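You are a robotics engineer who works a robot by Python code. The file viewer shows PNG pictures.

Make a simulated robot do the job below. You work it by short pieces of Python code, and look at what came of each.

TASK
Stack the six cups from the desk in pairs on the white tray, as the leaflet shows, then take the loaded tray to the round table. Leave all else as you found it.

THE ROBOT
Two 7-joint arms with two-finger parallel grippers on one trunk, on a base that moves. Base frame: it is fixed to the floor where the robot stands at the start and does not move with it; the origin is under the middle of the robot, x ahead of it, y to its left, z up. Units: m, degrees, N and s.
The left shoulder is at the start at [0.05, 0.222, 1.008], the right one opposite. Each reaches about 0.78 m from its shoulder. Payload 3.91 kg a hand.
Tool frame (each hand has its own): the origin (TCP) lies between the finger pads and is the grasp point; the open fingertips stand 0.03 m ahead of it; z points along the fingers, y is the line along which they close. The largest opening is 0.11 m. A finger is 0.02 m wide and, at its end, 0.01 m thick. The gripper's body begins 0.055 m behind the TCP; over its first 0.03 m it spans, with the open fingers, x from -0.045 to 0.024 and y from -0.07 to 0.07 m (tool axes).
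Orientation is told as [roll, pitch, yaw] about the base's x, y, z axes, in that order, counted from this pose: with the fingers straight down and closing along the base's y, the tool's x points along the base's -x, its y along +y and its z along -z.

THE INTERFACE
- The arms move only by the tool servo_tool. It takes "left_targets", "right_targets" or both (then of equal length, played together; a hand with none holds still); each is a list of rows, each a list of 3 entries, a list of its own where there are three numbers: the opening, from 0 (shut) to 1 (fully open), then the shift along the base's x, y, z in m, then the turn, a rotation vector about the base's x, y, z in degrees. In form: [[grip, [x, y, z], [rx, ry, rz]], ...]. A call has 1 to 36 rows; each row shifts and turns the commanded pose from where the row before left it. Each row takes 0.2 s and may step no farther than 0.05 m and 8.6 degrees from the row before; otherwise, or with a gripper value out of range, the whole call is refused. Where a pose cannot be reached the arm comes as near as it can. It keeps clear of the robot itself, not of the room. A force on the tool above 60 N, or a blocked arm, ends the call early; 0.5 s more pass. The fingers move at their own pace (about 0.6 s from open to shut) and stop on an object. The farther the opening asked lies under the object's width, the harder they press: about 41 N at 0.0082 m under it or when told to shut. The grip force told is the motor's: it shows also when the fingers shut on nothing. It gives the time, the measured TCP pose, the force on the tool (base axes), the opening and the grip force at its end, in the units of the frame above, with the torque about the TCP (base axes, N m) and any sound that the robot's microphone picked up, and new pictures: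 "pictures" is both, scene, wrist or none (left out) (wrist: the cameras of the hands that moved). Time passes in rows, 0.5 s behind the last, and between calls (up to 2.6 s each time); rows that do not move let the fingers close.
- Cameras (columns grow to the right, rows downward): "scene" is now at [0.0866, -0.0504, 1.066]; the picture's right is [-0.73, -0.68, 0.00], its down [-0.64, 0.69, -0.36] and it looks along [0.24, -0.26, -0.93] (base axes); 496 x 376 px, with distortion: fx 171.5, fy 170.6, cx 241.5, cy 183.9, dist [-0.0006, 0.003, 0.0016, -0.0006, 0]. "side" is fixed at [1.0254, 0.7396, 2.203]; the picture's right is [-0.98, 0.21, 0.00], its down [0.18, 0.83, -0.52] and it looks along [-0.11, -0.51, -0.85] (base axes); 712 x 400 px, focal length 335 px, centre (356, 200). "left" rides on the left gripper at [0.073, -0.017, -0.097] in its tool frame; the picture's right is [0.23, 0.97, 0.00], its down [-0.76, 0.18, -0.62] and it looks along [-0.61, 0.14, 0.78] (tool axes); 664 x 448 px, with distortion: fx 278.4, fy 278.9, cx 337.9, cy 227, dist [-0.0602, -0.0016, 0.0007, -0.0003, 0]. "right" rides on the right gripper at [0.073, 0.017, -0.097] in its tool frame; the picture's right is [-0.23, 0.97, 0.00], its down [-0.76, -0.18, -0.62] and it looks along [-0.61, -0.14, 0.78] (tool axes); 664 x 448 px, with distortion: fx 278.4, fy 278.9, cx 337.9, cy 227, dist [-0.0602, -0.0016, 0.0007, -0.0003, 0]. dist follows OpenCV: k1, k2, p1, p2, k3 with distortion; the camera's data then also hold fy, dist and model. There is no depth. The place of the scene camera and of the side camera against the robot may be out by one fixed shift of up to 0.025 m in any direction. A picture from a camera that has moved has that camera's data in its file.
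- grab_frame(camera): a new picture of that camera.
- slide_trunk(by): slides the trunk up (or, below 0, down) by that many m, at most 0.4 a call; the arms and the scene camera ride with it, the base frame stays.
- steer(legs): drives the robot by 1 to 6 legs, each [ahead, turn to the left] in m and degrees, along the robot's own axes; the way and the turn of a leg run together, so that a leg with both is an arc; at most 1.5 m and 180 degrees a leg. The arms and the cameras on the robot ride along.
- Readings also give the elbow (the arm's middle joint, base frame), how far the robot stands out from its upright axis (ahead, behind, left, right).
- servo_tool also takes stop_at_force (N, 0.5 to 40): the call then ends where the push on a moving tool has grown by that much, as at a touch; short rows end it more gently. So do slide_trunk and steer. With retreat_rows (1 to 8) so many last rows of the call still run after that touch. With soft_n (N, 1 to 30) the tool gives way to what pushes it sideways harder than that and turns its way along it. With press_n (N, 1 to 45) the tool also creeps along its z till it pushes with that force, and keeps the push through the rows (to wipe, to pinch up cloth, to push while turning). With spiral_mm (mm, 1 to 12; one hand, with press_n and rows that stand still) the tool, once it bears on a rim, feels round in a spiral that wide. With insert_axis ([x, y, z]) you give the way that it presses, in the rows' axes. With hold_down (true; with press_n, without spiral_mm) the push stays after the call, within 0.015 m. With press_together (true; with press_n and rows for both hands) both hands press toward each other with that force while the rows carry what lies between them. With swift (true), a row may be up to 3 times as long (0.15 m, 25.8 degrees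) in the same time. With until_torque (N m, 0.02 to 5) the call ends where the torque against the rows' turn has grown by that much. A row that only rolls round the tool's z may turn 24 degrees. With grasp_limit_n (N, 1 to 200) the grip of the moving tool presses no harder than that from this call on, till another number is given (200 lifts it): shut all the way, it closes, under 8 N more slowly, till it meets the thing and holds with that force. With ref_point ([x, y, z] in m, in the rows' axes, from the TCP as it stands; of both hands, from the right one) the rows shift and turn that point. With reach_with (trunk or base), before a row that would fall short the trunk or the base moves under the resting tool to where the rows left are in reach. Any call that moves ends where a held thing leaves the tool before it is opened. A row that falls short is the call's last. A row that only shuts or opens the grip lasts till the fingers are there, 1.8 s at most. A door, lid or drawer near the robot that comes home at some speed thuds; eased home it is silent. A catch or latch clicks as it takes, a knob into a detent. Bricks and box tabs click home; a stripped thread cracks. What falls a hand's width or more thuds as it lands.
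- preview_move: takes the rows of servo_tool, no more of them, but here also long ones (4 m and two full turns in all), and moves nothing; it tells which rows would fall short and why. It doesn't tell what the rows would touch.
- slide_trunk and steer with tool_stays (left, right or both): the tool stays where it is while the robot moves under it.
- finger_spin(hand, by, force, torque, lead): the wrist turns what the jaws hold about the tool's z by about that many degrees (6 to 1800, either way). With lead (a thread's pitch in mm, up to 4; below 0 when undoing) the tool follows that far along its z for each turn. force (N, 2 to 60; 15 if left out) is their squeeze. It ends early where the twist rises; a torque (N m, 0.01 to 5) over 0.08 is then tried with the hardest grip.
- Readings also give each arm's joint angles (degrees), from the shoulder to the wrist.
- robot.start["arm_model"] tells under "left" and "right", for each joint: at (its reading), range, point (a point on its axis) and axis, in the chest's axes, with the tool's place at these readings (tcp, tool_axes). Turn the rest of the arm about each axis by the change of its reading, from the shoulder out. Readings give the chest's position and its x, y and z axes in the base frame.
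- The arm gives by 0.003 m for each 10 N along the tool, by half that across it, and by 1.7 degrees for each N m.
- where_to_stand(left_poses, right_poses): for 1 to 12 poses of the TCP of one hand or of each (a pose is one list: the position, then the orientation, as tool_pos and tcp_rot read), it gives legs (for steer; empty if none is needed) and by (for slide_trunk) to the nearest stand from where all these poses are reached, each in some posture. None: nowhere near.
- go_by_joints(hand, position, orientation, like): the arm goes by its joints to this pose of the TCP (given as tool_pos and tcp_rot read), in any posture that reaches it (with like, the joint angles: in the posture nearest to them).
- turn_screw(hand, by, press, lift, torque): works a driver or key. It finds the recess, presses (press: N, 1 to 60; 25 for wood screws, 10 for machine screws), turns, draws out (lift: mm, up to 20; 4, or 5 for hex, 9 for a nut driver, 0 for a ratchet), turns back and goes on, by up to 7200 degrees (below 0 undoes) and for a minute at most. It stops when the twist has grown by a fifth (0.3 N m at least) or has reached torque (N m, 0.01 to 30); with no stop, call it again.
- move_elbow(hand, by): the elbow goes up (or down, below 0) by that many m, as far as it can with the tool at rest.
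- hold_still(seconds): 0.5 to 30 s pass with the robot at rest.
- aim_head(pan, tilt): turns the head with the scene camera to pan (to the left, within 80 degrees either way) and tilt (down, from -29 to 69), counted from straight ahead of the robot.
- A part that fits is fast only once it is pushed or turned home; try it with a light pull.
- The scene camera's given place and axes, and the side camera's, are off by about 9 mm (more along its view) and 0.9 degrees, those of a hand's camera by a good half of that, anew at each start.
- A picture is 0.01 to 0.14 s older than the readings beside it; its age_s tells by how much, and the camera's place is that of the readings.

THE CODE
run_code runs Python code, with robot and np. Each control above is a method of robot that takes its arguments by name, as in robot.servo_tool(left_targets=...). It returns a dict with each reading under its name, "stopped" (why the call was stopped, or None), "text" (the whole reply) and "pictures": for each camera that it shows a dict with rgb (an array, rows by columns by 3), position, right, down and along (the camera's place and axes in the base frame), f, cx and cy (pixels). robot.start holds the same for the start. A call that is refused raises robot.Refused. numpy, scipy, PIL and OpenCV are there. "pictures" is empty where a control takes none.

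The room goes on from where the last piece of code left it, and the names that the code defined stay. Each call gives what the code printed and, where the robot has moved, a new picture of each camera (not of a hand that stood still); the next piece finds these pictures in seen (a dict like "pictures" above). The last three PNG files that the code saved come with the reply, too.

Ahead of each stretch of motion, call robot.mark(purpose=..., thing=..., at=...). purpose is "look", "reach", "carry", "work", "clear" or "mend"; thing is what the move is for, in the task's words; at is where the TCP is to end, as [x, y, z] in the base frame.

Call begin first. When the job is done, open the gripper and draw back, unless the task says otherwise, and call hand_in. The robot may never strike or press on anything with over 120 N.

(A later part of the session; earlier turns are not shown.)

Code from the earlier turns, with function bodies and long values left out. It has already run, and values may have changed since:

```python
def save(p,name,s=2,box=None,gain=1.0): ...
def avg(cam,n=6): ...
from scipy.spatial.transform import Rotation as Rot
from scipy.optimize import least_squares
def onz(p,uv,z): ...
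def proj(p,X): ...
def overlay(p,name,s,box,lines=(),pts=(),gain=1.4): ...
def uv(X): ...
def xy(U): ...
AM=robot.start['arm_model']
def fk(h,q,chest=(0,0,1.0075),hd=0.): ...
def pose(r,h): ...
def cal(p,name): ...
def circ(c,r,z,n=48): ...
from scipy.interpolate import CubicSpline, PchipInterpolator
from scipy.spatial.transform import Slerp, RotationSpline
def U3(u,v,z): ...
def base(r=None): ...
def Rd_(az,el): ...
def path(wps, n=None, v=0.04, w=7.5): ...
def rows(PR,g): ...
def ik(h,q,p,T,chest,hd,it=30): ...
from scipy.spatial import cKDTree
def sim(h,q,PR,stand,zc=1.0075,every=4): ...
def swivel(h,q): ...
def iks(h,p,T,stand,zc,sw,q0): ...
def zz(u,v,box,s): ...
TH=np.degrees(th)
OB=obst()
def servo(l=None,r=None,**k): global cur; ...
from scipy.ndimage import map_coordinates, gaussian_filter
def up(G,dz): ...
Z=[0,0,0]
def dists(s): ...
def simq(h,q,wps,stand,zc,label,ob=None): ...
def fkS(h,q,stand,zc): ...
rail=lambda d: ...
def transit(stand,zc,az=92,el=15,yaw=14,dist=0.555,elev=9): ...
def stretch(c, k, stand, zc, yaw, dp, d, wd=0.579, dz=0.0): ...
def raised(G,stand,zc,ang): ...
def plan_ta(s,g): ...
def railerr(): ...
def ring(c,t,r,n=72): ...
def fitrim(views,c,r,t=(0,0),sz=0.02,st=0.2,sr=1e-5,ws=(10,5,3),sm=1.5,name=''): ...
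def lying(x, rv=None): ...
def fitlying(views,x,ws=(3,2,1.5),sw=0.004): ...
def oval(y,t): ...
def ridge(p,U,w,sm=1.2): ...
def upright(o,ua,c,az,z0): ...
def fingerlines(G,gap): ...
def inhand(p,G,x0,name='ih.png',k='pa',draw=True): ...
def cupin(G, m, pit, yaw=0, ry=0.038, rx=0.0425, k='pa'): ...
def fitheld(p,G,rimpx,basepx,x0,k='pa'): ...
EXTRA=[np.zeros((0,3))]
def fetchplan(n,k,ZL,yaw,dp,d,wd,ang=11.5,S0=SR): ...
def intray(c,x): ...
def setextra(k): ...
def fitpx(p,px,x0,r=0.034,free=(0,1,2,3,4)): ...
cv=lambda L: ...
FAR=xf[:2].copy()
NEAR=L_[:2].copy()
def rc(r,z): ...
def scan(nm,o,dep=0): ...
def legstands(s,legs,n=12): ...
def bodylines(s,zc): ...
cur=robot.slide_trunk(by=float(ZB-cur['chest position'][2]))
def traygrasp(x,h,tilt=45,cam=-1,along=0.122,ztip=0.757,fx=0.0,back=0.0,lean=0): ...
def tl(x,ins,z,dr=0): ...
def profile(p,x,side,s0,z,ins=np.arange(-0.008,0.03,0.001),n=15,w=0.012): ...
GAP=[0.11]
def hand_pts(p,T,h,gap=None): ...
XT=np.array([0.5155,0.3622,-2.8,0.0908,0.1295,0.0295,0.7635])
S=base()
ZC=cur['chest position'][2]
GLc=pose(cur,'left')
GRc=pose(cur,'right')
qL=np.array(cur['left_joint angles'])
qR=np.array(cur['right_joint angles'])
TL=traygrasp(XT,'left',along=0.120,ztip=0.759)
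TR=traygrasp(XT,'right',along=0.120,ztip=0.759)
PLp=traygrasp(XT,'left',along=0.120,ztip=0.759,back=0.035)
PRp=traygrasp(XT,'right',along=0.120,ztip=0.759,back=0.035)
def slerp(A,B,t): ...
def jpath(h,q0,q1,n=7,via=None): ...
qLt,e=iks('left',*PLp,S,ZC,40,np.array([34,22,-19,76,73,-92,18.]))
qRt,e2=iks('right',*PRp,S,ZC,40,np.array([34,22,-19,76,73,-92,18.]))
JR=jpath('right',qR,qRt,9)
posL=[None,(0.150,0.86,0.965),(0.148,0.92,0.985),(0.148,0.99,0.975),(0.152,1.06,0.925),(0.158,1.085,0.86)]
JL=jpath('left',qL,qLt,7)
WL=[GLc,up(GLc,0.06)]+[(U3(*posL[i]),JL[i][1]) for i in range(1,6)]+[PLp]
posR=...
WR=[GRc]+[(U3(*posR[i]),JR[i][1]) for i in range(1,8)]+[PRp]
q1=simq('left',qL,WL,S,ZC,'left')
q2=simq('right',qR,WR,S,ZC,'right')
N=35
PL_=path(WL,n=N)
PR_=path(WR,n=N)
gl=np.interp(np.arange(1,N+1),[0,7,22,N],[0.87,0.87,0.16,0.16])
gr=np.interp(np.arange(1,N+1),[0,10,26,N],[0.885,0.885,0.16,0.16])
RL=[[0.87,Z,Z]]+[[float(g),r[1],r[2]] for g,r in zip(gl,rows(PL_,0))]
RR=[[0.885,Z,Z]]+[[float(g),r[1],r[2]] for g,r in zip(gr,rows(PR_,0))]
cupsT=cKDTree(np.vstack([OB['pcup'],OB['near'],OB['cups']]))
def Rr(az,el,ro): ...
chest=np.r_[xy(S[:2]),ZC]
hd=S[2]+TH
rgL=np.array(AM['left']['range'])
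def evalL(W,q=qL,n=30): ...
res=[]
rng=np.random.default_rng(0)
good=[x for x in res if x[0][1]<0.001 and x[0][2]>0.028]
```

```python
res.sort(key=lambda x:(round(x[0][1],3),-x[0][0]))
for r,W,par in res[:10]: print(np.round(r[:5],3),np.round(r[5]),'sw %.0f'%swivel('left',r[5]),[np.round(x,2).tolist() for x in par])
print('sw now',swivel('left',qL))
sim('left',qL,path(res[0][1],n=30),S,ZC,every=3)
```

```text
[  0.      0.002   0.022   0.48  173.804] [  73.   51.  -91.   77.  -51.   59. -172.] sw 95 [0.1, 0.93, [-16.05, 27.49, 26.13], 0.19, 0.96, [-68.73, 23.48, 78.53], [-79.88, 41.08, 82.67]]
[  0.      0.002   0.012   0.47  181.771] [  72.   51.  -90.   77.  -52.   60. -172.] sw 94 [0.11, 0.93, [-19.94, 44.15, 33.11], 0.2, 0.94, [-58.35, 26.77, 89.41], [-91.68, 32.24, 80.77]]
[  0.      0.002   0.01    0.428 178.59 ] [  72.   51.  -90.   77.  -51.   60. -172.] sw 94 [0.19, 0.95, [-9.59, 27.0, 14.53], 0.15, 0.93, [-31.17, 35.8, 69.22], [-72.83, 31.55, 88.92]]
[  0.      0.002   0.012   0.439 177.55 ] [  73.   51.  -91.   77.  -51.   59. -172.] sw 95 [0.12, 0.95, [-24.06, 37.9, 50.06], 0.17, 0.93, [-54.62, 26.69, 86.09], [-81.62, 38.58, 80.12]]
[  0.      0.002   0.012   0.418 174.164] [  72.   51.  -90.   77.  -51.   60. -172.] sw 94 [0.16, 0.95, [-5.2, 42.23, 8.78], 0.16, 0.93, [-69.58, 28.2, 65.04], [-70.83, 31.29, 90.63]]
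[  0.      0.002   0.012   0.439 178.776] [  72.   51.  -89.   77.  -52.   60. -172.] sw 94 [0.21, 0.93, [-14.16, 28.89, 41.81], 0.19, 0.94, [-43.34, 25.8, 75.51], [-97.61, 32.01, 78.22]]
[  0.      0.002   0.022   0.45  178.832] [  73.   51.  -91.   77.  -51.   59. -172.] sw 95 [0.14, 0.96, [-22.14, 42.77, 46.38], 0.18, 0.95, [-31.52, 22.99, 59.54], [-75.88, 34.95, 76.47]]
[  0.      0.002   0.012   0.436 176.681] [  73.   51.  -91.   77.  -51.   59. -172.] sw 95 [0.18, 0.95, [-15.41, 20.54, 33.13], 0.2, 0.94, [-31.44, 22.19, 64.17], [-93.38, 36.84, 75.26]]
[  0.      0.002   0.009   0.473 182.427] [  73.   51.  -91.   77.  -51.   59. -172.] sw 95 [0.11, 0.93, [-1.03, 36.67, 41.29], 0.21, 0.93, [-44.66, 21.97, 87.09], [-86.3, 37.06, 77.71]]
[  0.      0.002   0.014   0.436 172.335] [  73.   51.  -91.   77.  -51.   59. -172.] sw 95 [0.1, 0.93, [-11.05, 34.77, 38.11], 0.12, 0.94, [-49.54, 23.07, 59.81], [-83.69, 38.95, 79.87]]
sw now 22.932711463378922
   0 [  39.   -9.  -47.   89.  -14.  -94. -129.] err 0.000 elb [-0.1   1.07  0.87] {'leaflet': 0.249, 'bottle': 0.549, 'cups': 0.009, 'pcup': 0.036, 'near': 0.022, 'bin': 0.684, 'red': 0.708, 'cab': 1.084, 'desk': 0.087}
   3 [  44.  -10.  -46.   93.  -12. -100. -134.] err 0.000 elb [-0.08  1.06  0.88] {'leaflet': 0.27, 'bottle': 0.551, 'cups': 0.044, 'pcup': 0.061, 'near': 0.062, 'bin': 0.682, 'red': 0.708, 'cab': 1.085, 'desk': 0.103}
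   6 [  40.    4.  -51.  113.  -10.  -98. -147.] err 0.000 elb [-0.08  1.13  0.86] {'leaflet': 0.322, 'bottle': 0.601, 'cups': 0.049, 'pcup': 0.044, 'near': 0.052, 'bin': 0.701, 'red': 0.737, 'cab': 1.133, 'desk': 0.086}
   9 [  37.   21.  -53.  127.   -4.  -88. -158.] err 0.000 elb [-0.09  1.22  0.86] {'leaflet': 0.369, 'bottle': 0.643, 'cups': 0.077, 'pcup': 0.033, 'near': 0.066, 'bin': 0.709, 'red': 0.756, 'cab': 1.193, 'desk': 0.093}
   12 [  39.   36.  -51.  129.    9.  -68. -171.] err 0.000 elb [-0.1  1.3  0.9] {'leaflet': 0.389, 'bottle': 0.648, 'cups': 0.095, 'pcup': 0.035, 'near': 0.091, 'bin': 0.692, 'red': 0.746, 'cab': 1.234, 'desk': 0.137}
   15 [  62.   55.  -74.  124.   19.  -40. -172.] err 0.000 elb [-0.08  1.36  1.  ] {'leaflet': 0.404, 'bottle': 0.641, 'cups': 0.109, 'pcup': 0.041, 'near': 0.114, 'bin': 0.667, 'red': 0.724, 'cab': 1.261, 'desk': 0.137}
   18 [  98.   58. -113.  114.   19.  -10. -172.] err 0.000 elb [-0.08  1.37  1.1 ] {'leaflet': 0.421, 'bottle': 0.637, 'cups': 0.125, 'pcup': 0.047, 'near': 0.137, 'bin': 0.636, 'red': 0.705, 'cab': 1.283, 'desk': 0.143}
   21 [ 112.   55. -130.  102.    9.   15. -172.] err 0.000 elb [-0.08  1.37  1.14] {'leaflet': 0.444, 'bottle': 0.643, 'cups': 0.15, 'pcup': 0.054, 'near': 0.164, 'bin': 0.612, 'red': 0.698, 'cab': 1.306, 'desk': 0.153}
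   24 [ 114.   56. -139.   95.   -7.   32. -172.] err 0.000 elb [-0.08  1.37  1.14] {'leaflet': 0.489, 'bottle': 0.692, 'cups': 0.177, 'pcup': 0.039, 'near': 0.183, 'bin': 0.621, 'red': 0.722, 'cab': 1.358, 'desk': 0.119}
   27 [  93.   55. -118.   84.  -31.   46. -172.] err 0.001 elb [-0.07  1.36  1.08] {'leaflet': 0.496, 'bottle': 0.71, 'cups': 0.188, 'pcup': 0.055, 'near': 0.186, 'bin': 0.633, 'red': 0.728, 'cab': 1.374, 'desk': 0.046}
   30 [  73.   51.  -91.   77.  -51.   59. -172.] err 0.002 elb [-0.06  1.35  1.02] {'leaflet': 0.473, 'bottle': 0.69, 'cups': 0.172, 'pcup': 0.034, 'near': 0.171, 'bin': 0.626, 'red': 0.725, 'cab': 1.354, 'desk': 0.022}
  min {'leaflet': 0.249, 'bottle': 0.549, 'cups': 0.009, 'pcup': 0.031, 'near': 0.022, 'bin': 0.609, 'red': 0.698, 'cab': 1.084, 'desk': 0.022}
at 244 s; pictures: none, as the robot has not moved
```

```python
KW=dict(along=0.120,ztip=0.759)
TL=traygrasp(XT,'left',cam=1,**KW); PLp=traygrasp(XT,'left',cam=1,back=0.035,**KW)
print('left turn',np.degrees(Rot.from_matrix(PLp[1]@GLc[1].T).magnitude()))
res=[]
for it in range(120):
    u1,u2,u3=rng.uniform(0.08,0.24,3); z1,z2=rng.uniform(0.93,0.96,2); t1=rng.uniform(0,0.3); t2=rng.uniform(t1,0.8); t3=rng.uniform(max(t2,0.6),1.0)
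    W=[GLc,up(GLc,0.055),(U3(u1,0.92,z1),slerp(GLc[1],PLp[1],t1)),(U3(u2,1.03,z2),slerp(GLc[1],PLp[1],t2)),(U3(0.16+(u3-0.16)*0.3,1.09,0.86),slerp(GLc[1],PLp[1],t3)),PLp]
    r=evalL(W,n=24); res.append((r,W,(u1,z1,t1,u2,z2,t2,u3,t3)))
res.sort(key=lambda x:(round(x[0][1],3),-x[0][0]))
for r,W,par in res[:8]: print(np.round(r[:5],3),np.round(r[5]),'sw %.0f'%swivel('left',r[5]),np.round(par,2))
sim('left',qL,path(res[0][1],n=24),S,ZC,every=3)
```

```text
left turn 65.70562292135135
[ 0.873  0.     0.021  0.466 65.706] [  34.   11.    8.   77.   54. -112. -171.] sw 5 [0.23 0.95 0.09 0.18 0.93 0.12 0.14 0.66]
[ 0.126  0.     0.022  0.468 65.706] [  34.   10.    9.   77.   52. -113. -172.] sw 3 [0.19 0.96 0.16 0.24 0.94 0.2  0.23 0.62]
[ 0.044  0.     0.022  0.462 65.706] [  34.   10.    9.   77.   52. -113. -172.] sw 3 [0.22 0.94 0.09 0.21 0.93 0.37 0.13 0.75]
[ 0.     0.     0.017  0.44  65.706] [  34.   10.    9.   77.   52. -113. -172.] sw 3 [0.18 0.96 0.16 0.16 0.93 0.44 0.08 0.7 ]
[ 0.     0.     0.018  0.476 65.706] [  34.   10.    9.   77.   52. -113. -172.] sw 3 [0.22 0.93 0.25 0.13 0.93 0.32 0.17 0.65]
[ 0.     0.     0.022  0.482 65.706] [  33.   12.    6.   77.   56. -111. -170.] sw 7 [0.23 0.96 0.19 0.19 0.94 0.3  0.09 0.81]
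[ 0.     0.     0.017  0.462 65.706] [  34.   10.    9.   77.   52. -113. -172.] sw 3 [0.19 0.94 0.01 0.12 0.93 0.25 0.19 0.64]
[ 0.     0.     0.022  0.452 65.706] [  34.   11.    7.   77.   54. -112. -171.] sw 5 [0.17 0.96 0.13 0.2  0.95 0.33 0.17 0.85]
   0 [  39.   -9.  -47.   89.  -14.  -94. -129.] err 0.000 elb [-0.1   1.07  0.87] {'leaflet': 0.249, 'bottle': 0.549, 'cups': 0.009, 'pcup': 0.036, 'near': 0.022, 'bin': 0.684, 'red': 0.708, 'cab': 1.084, 'desk': 0.087}
   3 [  45.  -11.  -44.   91.  -13. -101. -132.] err 0.000 elb [-0.08  1.06  0.89] {'leaflet': 0.267, 'bottle': 0.549, 'cups': 0.046, 'pcup': 0.066, 'near': 0.063, 'bin': 0.682, 'red': 0.708, 'cab': 1.084, 'desk': 0.106}
   6 [  50.   -6.  -33.   88.   -3.  -98. -141.] err 0.000 elb [-0.06  1.08  0.91] {'leaflet': 0.297, 'bottle': 0.533, 'cups': 0.072, 'pcup': 0.073, 'near': 0.105, 'bin': 0.615, 'red': 0.652, 'cab': 1.139, 'desk': 0.111}
   9 [  46.    3.  -26.   97.    5. -100. -148.] err 0.000 elb [-0.06  1.13  0.89] {'leaflet': 0.369, 'bottle': 0.58, 'cups': 0.113, 'pcup': 0.059, 'near': 0.119, 'bin': 0.595, 'red': 0.654, 'cab': 1.219, 'desk': 0.097}
   12 [  37.   11.  -18.  113.   12. -105. -151.] err 0.000 elb [-0.09  1.18  0.86] {'leaflet': 0.444, 'bottle': 0.657, 'cups': 0.154, 'pcup': 0.035, 'near': 0.137, 'bin': 0.632, 'red': 0.709, 'cab': 1.29, 'desk': 0.086}
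   15 [  32.   13.   -5.  112.   29. -108. -157.] err 0.000 elb [-0.1   1.2   0.85] {'leaflet': 0.49, 'bottle': 0.695, 'cups': 0.178, 'pcup': 0.036, 'near': 0.171, 'bin': 0.624, 'red': 0.725, 'cab': 1.339, 'desk': 0.089}
   18 [  30.   14.    4.  103.   42. -111. -162.] err 0.000 elb [-0.11  1.21  0.84] {'leaflet': 0.505, 'bottle': 0.717, 'cups': 0.192, 'pcup': 0.052, 'near': 0.19, 'bin': 0.613, 'red': 0.722, 'cab': 1.374, 'desk': 0.082}
   21 [  31.   12.    7.   89.   50. -112. -167.] err 0.000 elb [-0.11  1.2   0.85] {'leaflet': 0.493, 'bottle': 0.715, 'cups': 0.186, 'pcup': 0.053, 'near': 0.184, 'bin': 0.59, 'red': 0.702, 'cab': 1.371, 'desk': 0.046}
   24 [  34.   11.    8.   77.   54. -112. -171.] err 0.000 elb [-0.1   1.19  0.85] {'leaflet': 0.473, 'bottle': 0.694, 'cups': 0.172, 'pcup': 0.034, 'near': 0.171, 'bin': 0.575, 'red': 0.683, 'cab': 1.354, 'desk': 0.022}
  min {'leaflet': 0.249, 'bottle': 0.533, 'cups': 0.009, 'pcup': 0.032, 'near': 0.022, 'bin': 0.575, 'red': 0.637, 'cab': 1.084, 'desk': 0.022}
at 244 s; pictures: none, as the robot has not moved
```

```python
KW=dict(along=0.120,ztip=0.759,tilt=43)
TL=traygrasp(XT,'left',cam=1,**KW); PLp=traygrasp(XT,'left',cam=1,back=0.035,**KW)
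sl=lambda t:slerp(GLc[1],PLp[1],t)
WL=[GLc,up(GLc,0.055),(U3(0.20,0.92,0.955),sl(0.08)),(U3(0.185,1.03,0.945),sl(0.18)),(U3(0.16,1.09,0.86),sl(0.68)),PLp]
print(np.round(evalL(WL,n=30)[:5],3))
opts={}
for cam in (-1,1):
    TR=traygrasp(XT,'right',cam=cam,**KW); PRp=traygrasp(XT,'right',cam=cam,back=0.035,**KW)
    qRt,e2=iks('right',*PRp,S,ZC,40,np.array([34,22,-19,76,73,-92,18. if cam<0 else -160.])); JR=jpath('right',qR,qRt,9)
    WR=[GRc]+[(U3(*posR[i]),JR[i][1]) for i in range(1,8)]+[PRp]; PR_=path(WR,n=35)
    GAP[0]=0.04; print('cam',cam,qRt.round(),'turn %.0f'%np.degrees((PR_[1][1:]*PR_[1][:-1].inv()).magnitude()).sum()); q2=simq('right',qR,WR,S,ZC,'right'); opts[cam]=(TR,PRp,WR)
```

```text
[ 0.783  0.     0.02   0.448 64.354]
cam -1 [ 39.  27. -29.  81.  79. -88.  25.] turn 278
right            40 [ 62.  43. -73.  81. 110. -62.  23.] sw 79 err 0.000 lim 33 step 6 {'leaflet': 0.104, 'bottle': 0.511, 'cups': 0.035, 'pcup': 0.152, 'near': 0.032, 'bin': 0.737, 'red': 0.739, 'cab': 0.667, 'desk': 0.014}
cam 1 [  39.   27.  -29.   81.   79.  -88. -155.] turn 192
right            30 [  51.   39.  -54.   81.   98.  -71. -154.] sw 65 err 0.000 lim 18 step 8 {'leaflet': 0.077, 'bottle': 0.459, 'cups': 0.035, 'pcup': 0.152, 'near': 0.032, 'bin': 0.721, 'red': 0.703, 'cab': 0.668, 'desk': 0.014}
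at 244 s; pictures: none, as the robot has not moved
```

```python
TR,PRp,WR=opts[1]
N=30; PL_=path(WL,n=N); PR_=path(WR,n=N)
gl=np.interp(np.arange(1,N+1),[0,6,20,N],[0.87,0.87,0.15,0.15]); gr=np.interp(np.arange(1,N+1),[0,8,22,N],[0.885,0.885,0.15,0.15])
RL=[[0.87,Z,Z]]+[[float(g),r[1],r[2]] for g,r in zip(gl,rows(PL_,0))]; RR=[[0.885,Z,Z]]+[[float(g),r[1],r[2]] for g,r in zip(gr,rows(PR_,0))]
for R_ in (RL,RR): print(max(np.linalg.norm(r[1]) for r in R_),max(np.linalg.norm(r[2]) for r in R_))
cL=np.round([cupsT.query(hand_pts(p,R.as_matrix(),'left',0.11*g))[0].min() for p,R,g in zip(*PL_,np.r_[0.87,gl])],3); print(cL)
cR=np.round([cupsT.query(hand_pts(p,R.as_matrix(),'right',0.11*g))[0].min() for p,R,g in zip(*PR_,np.r_[0.87,gr])],3); print(cR)
ext=lambda A,B:[[0.15,(B[0]-A[0]).tolist(),Z],[0.15,[0,0,0.045],Z],[0.15,[0,0,0.045],Z]]
tx=robot.preview_move(left_targets=RL+ext(PLp,TL),right_targets=RR+ext(PRp,TR))['text']; print(tx[:600])
assert 'every row' in tx and cL[3:].min()>0.028 and cR.min()>0.028
robot.mark(purpose="reach",thing="white tray",at=[float(x) for x in TL[0]])
servo(l=RL,r=RR)
for h,Gx in (('left',PLp),('right',PRp)):
    g=pose(cur,h); print(h,'miss',Gx[0]-g[0],np.degrees(Rot.from_matrix(Gx[1]@g[1].T).as_rotvec()))
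pl=cal(avg('left',8),'left'); pr=cal(avg('right',8),'right'); ps=cal(avg('scene',6),'scene')
overlay(pl,'o.png',2,(0,0,664,448),lines=[tl(XT,0,XT[6]),tl(XT,0.019,0.751)]); overlay(pr,'o2.png',2,(0,0,664,448),lines=[tl(XT,0,XT[6]),tl(XT,0.019,0.751)])
save(ps,'s.png',6,box=(260,170,460,340),gain=1.2)
```

```text
0.024886210968107766 3.700653137972968
0.03963193475173574 7.256268922186782
[0.015 0.013 0.016 0.033 0.043 0.043 0.044 0.047 0.052 0.055 0.055 0.054 0.053 0.048 0.046 0.044 0.04  0.036 0.035 0.036 0.042 0.046 0.049 0.052 0.055 0.057 0.054 0.047 0.04  0.034 0.032]
[0.745 0.738 0.726 0.706 0.684 0.661 0.636 0.612 0.587 0.562 0.538 0.515 0.491 0.466 0.441 0.413 0.383 0.352 0.323 0.293 0.263 0.233 0.2   0.165 0.132 0.106 0.086 0.072 0.055 0.045 0.041]
every row is in reach
t 252.1 stopped None base(desk) [-0.3657  0.9449 -8.343 ] chest z 1.0852 out [0.597, 0.293, 0.421, 0.47]
  left xyz [0.5216 0.527  0.8069] uv [0.1545 1.0678] az,el [-98.7  46.8] ytilt 43.2 gap 0.0168 grip 0.1 F [0.2, 1.0, -0.1]
     q [34.3, 27.7, -14.4, 78.5, 75.7, -97.6, -162.7] elbow uvz [-0.1018  1.262   0.8788]
  right xyz [0.5062 0.199  0.806 ] uv [0.108  0.7427] az,el [81.6 46.9] ytilt -43.1 gap 0.0177 grip 0.1 F [-1.4, 0.5, 0.5]
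     q [50.1, 38.8, -53.7, 81.5, 96.7, -71.4, -153.5] elbow uvz [-0.1825  0.5166  0.9404]
  ** left joints allow a turn about the tool's z of [10.0, -340.0]
  ** right joints allow a turn about the tool's z of [330.0, -10.0]
  ** stops so far 2
left miss [ 0.0019 -0.0007 -0.0004] [ 0.1896 -0.2099  0.1997]
right miss [ 0.0013 -0.0009  0.0005] [-0.0949  0.1048  0.0999]
at 252 s; pictures: scene, right, left, side, o.png, o2.png, s.png
```

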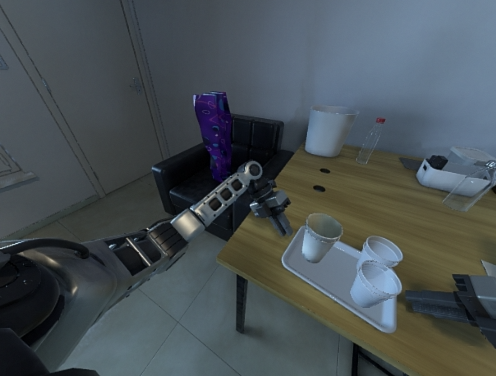

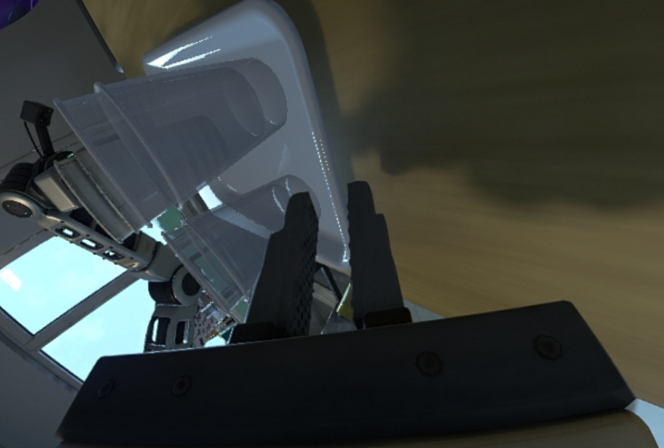

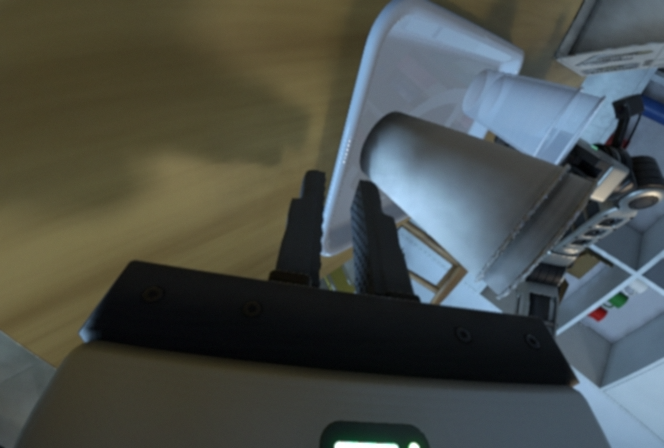

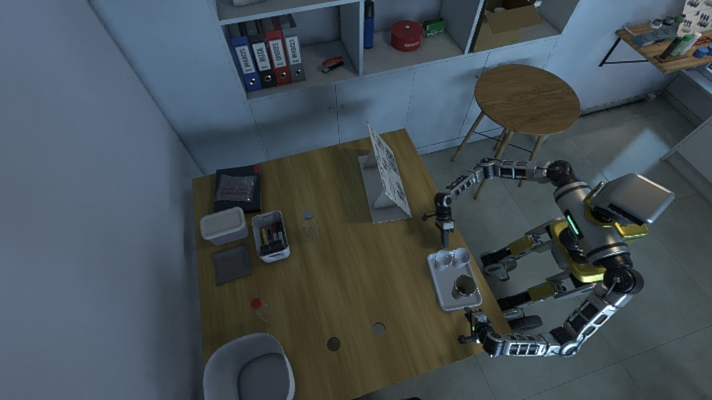

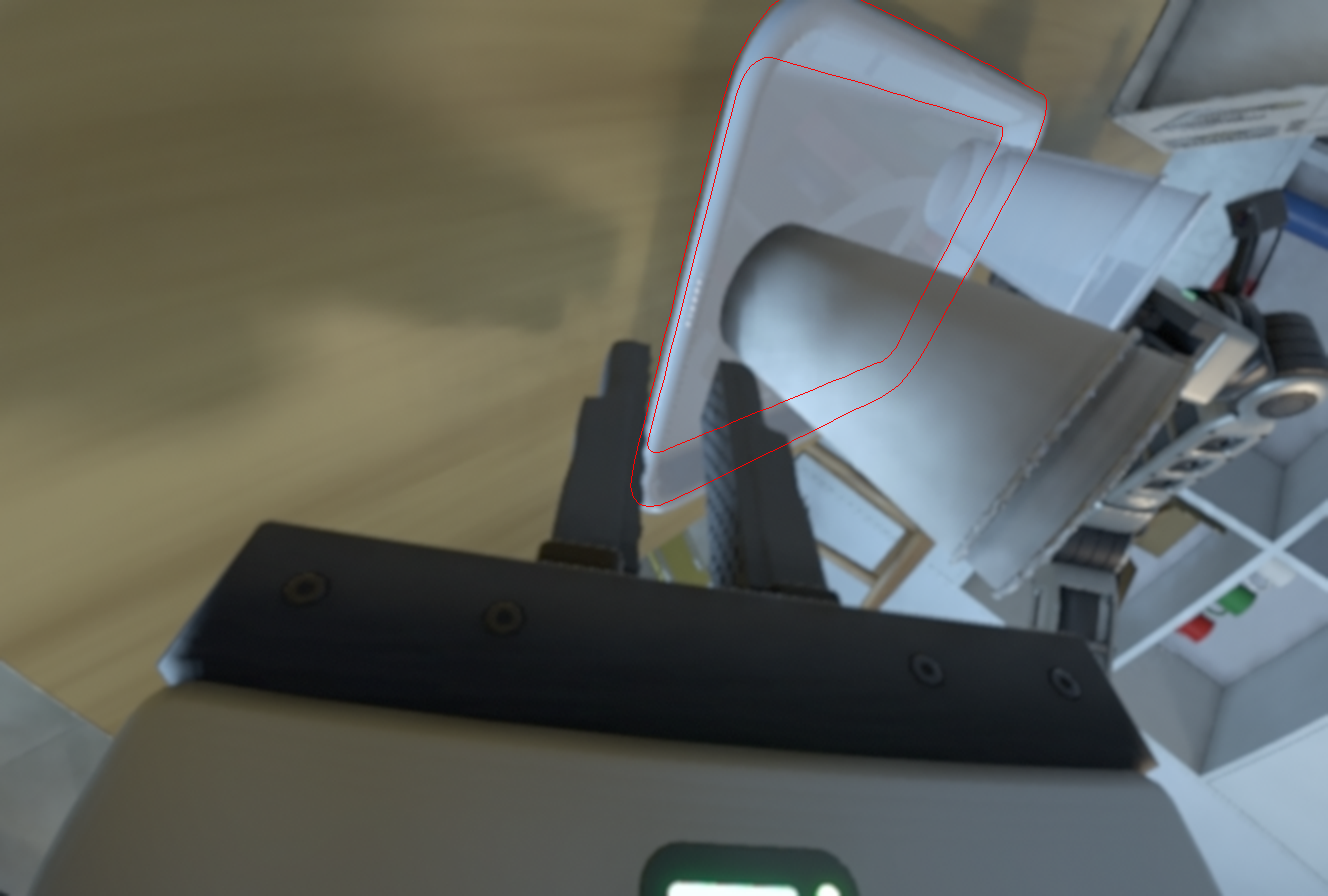

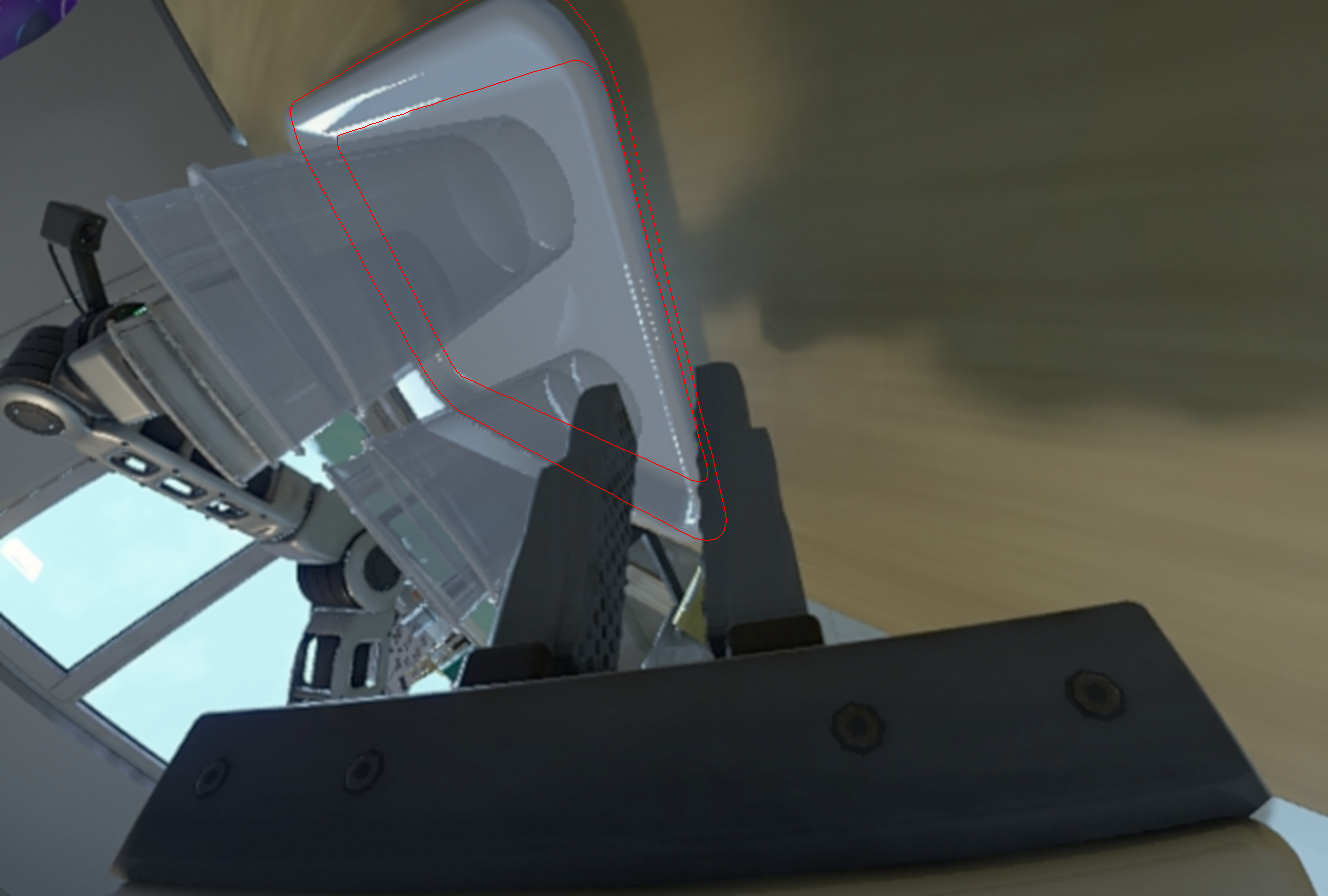

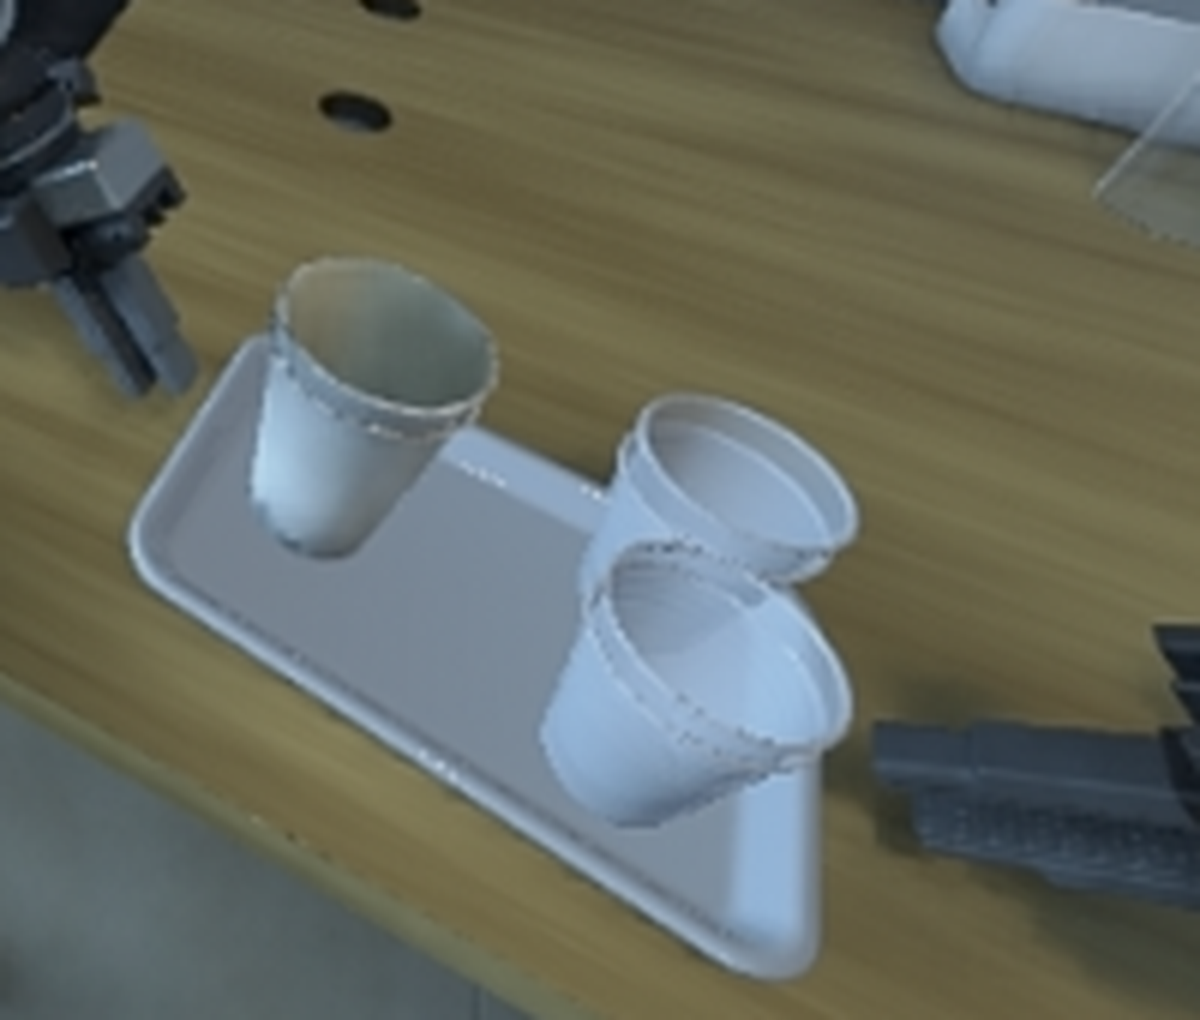

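```python
GLn=pose(cur,'left'); GRn=pose(cur,'right')
def toolpix(p,G,U,zt):
    # tool-frame point where the pixel's ray meets the plane z_tool=zt
    a=np.array(p['position']); b=np.ravel(onz(p,U,a[2]-0.05)); o=G[1].T@(a-G[0]); d=G[1].T@(b-a); return o+d*(zt-o[2])/d[2]
for nm,p,G,gap in (('left',pl,GLn,cur['left_finger_gap']),('right',pr,GRn,cur['right_finger_gap'])):
    a=np.radians(XT[2]); l=np.array([-np.sin(a),np.cos(a),0])*(1 if nm=='left' else -1); lip=np.r_[XT[:2],XT[6]]+l*0.1285; t=G[1].T@(lip-G[0]); print(nm,'model lip in tool',t,'tool y up?',G[1][2,1])
    img=p['rgb'].astype(float); ys=np.arange(-0.014,0.0141,0.001)
    for x0 in (0.03,0.045):
        prof=[]
        for y in ys:
            X=G[0]+np.c_[np.linspace(x0-0.006,x0+0.006,13),np.full(13,y),np.full(13,t[2])]@G[1].T; U=proj(p,X); prof.append(map_coordinates(img[...,2],[U[:,1],U[:,0]],order=1).mean())
        print('  x',x0,np.round(prof).astype(int).tolist())
print(np.round(ys*1000).astype(int).tolist())
def yl(G,zt): return [G[0]+np.array([[-0.03,y,zt],[0.06,y,zt]])@G[1].T for y in (-0.008,0,0.008)]
overlay(pl,'o.png',7,(270,60,430,220),lines=yl(GLn,0.056)+fingerlines(GLn,cur['left_finger_gap']),gain=1.2)
overlay(pr,'o2.png',7,(240,60,400,230),lines=yl(GRn,0.056)+fingerlines(GRn,cur['right_finger_gap']),gain=1.5)
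save(pr,'r.png',5,box=(40,40,300,330),gain=1.3)
```

```text
left model lip in tool [ 0.0022 -0.0032  0.0565] tool y up? 0.6845429354334606
  x 0.03 [53, 51, 50, 50, 49, 49, 48, 48, 47, 47, 53, 107, 184, 206, 200, 184, 163, 139, 115, 110, 114, 113, 113, 113, 113, 112, 102, 87, 74]
  x 0.045 [49, 47, 47, 46, 45, 45, 44, 44, 44, 44, 48, 99, 179, 200, 196, 183, 163, 139, 115, 111, 117, 117, 117, 117, 117, 117, 116, 116, 116]
right model lip in tool [0.0012 0.0035 0.0549] tool y up? -0.6832727329955937
  x 0.03 [113, 114, 114, 114, 115, 115, 115, 115, 132, 121, 98, 96, 94, 87, 85, 74, 63, 61, 60, 59, 58, 57, 56, 55, 53, 53, 52, 51, 51]
  x 0.045 [96, 107, 113, 113, 114, 114, 114, 115, 121, 116, 97, 94, 93, 88, 84, 73, 52, 49, 49, 49, 49, 48, 48, 48, 48, 52, 53, 52, 52]
[-14, -13, -12, -11, -10, -9, -8, -7, -6, -5, -4, -3, -2, -1, 0, 1, 2, 3, 4, 5, 6, 7, 8, 9, 10, 11, 12, 13, 14]
at 252 s; pictures: o.png, o2.png, r.png
```

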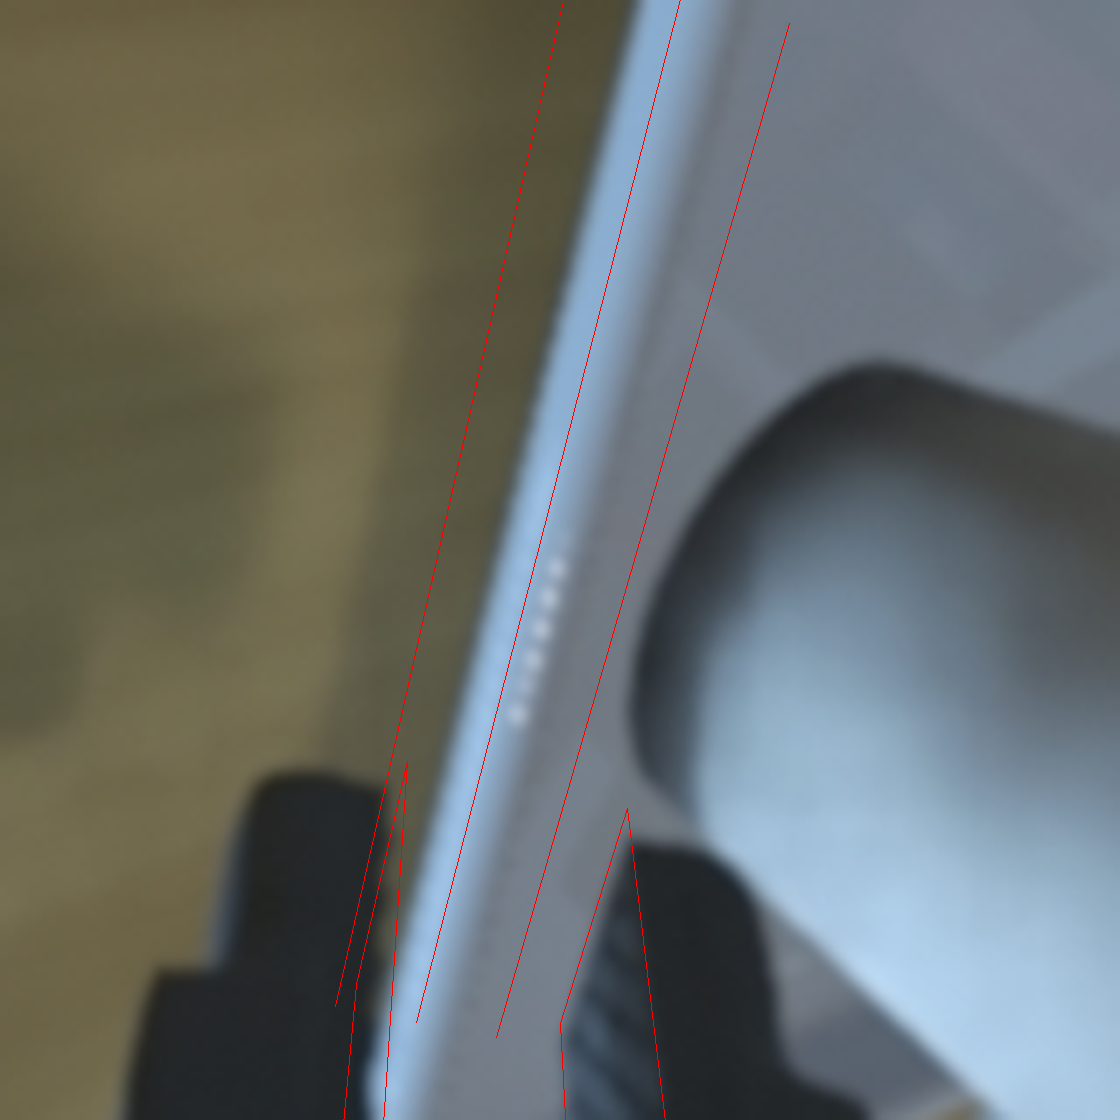

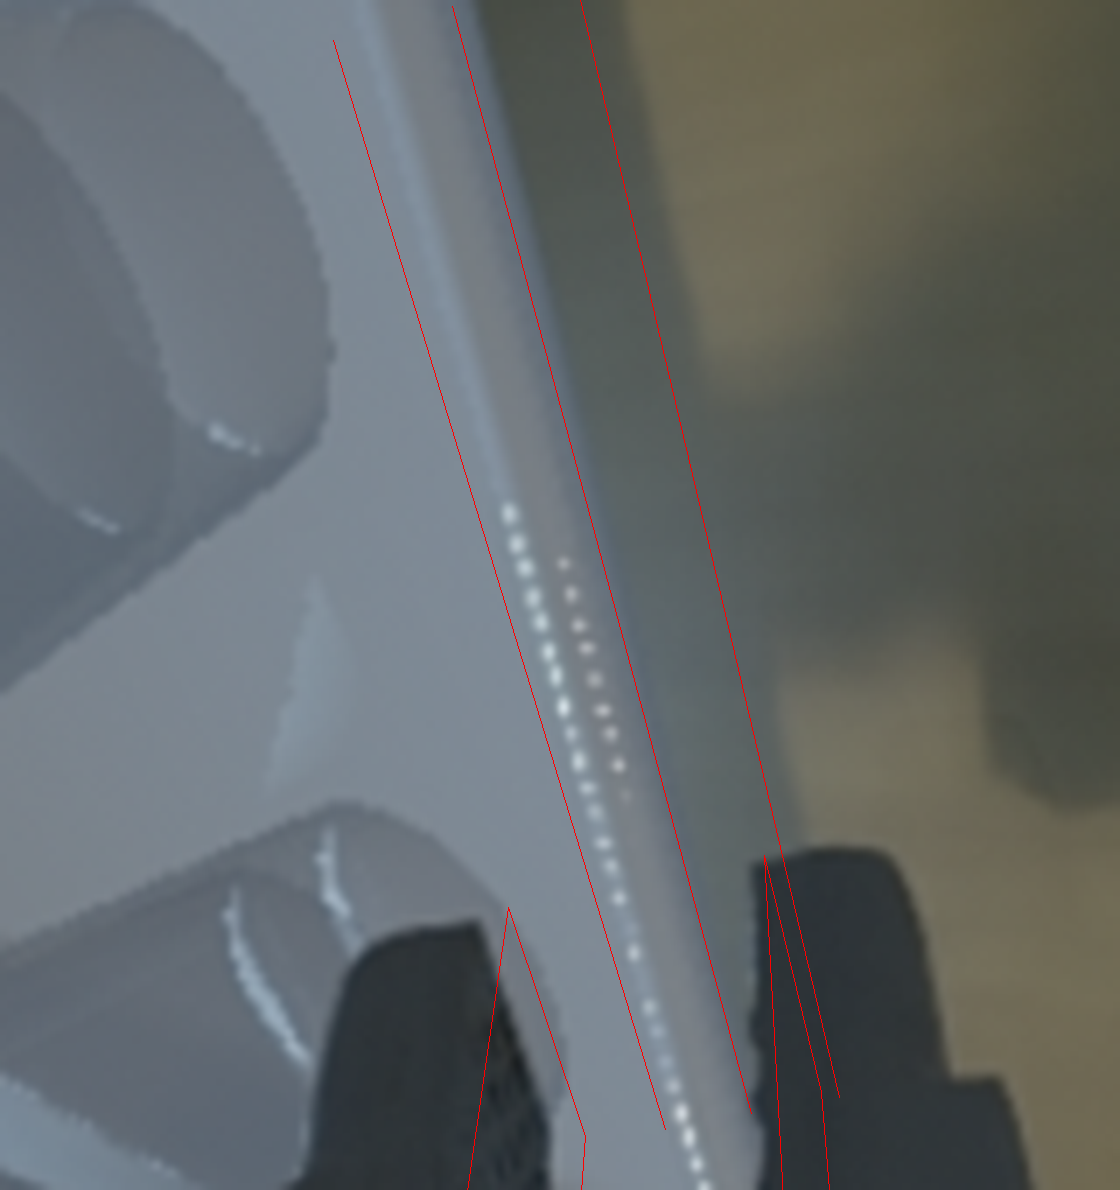

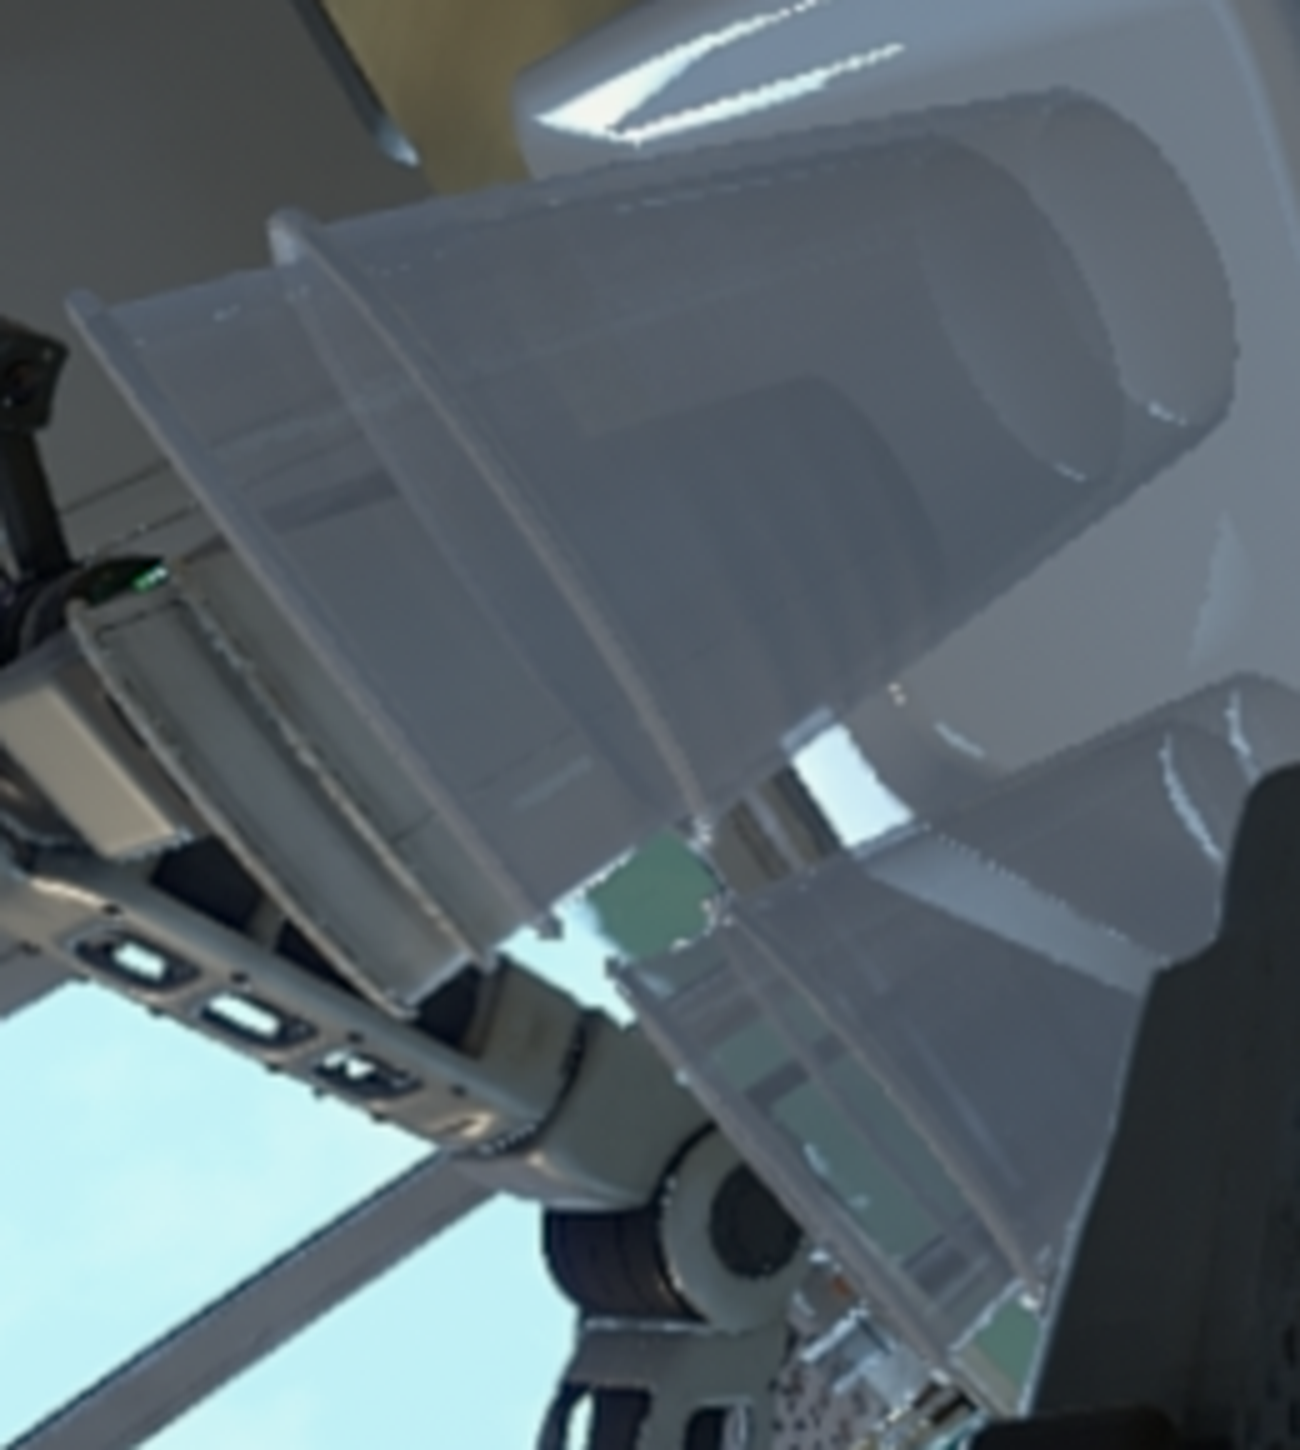

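```python
cv=lambda L:np.array([zz(u,v,(40,40,300,330),5) for u,v in L])
def ends(p,c,z,r=0.0345):
    U=proj(p,circ(c,r,z,360)); m=U.mean(0); d=np.linalg.svd(U-m)[2][0]; d*=np.sign(d[1]); s=(U-m)@d; return U[[s.argmin(),s.argmax()]]
def fitends(E,c0,zs):
    f=lambda x:np.r_[np.concatenate([(ends(pr,x[:2],x[2+i])-E[i]).ravel() for i in range(2)])]
    s=least_squares(f,np.r_[c0,zs],x_scale=0.001,diff_step=1e-3); print(s.x,'spacing %.4f'%(s.x[2]-s.x[3]),s.fun.round(1))
fitends([cv([(82,303),(548,925)]),cv([(286,228),(703,828)])],FAR,[0.848,0.834])
fitends([cv([(617,970),(945,1372)]),cv([(722,912),(1033,1300)])],NEAR,[0.848,0.834])
```

```text
[0.5538 0.302  0.8529 0.8346] spacing 0.0183 [ 0.2  0.5 -0.1 -0.2  0.  -0.7 -0.1  0.4]
[0.4688 0.3081 0.8498 0.8351] spacing 0.0147 [ 0.1  0.8  0.4 -0.1 -0.7 -0.4  0.1 -0.4]
at 252 s; pictures: none, as the robot has not moved
```

```python
pr=cal(avg('right',20),'right'); pl=cal(avg('left',20),'left')
def enh(p,box,s,name,lines=(),lo=2,hi=90):
    a=p['rgb'][box[1]:box[3],box[0]:box[2]].astype(float); g=a.mean(2); l,h=np.percentile(g,[lo,hi]); q=dict(p); q['rgb']=np.clip((p['rgb']-l)/(h-l),0,1)*255; overlay(q,name,s,box,lines=lines,gain=1.0)
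F_=np.array([0.5538,0.302]); N_=np.array([0.4688,0.3081])
enh(pr,(40,40,300,330),5,'r.png',lines=[circ(F_,0.0345,0.8529),circ(F_,0.0345,0.8346),circ(N_,0.0345,0.8498),circ(N_,0.0345,0.8351),circ(F_,0.0222,0.751),circ(F_,0.0222,0.7693),circ(N_,0.0222,0.751),circ(N_,0.0222,0.7657)],lo=25,hi=88)
enh(pl,(440,50,620,310),6,'l.png',lo=2,hi=99)
```

```text
at 252 s; pictures: r.png, l.png
```

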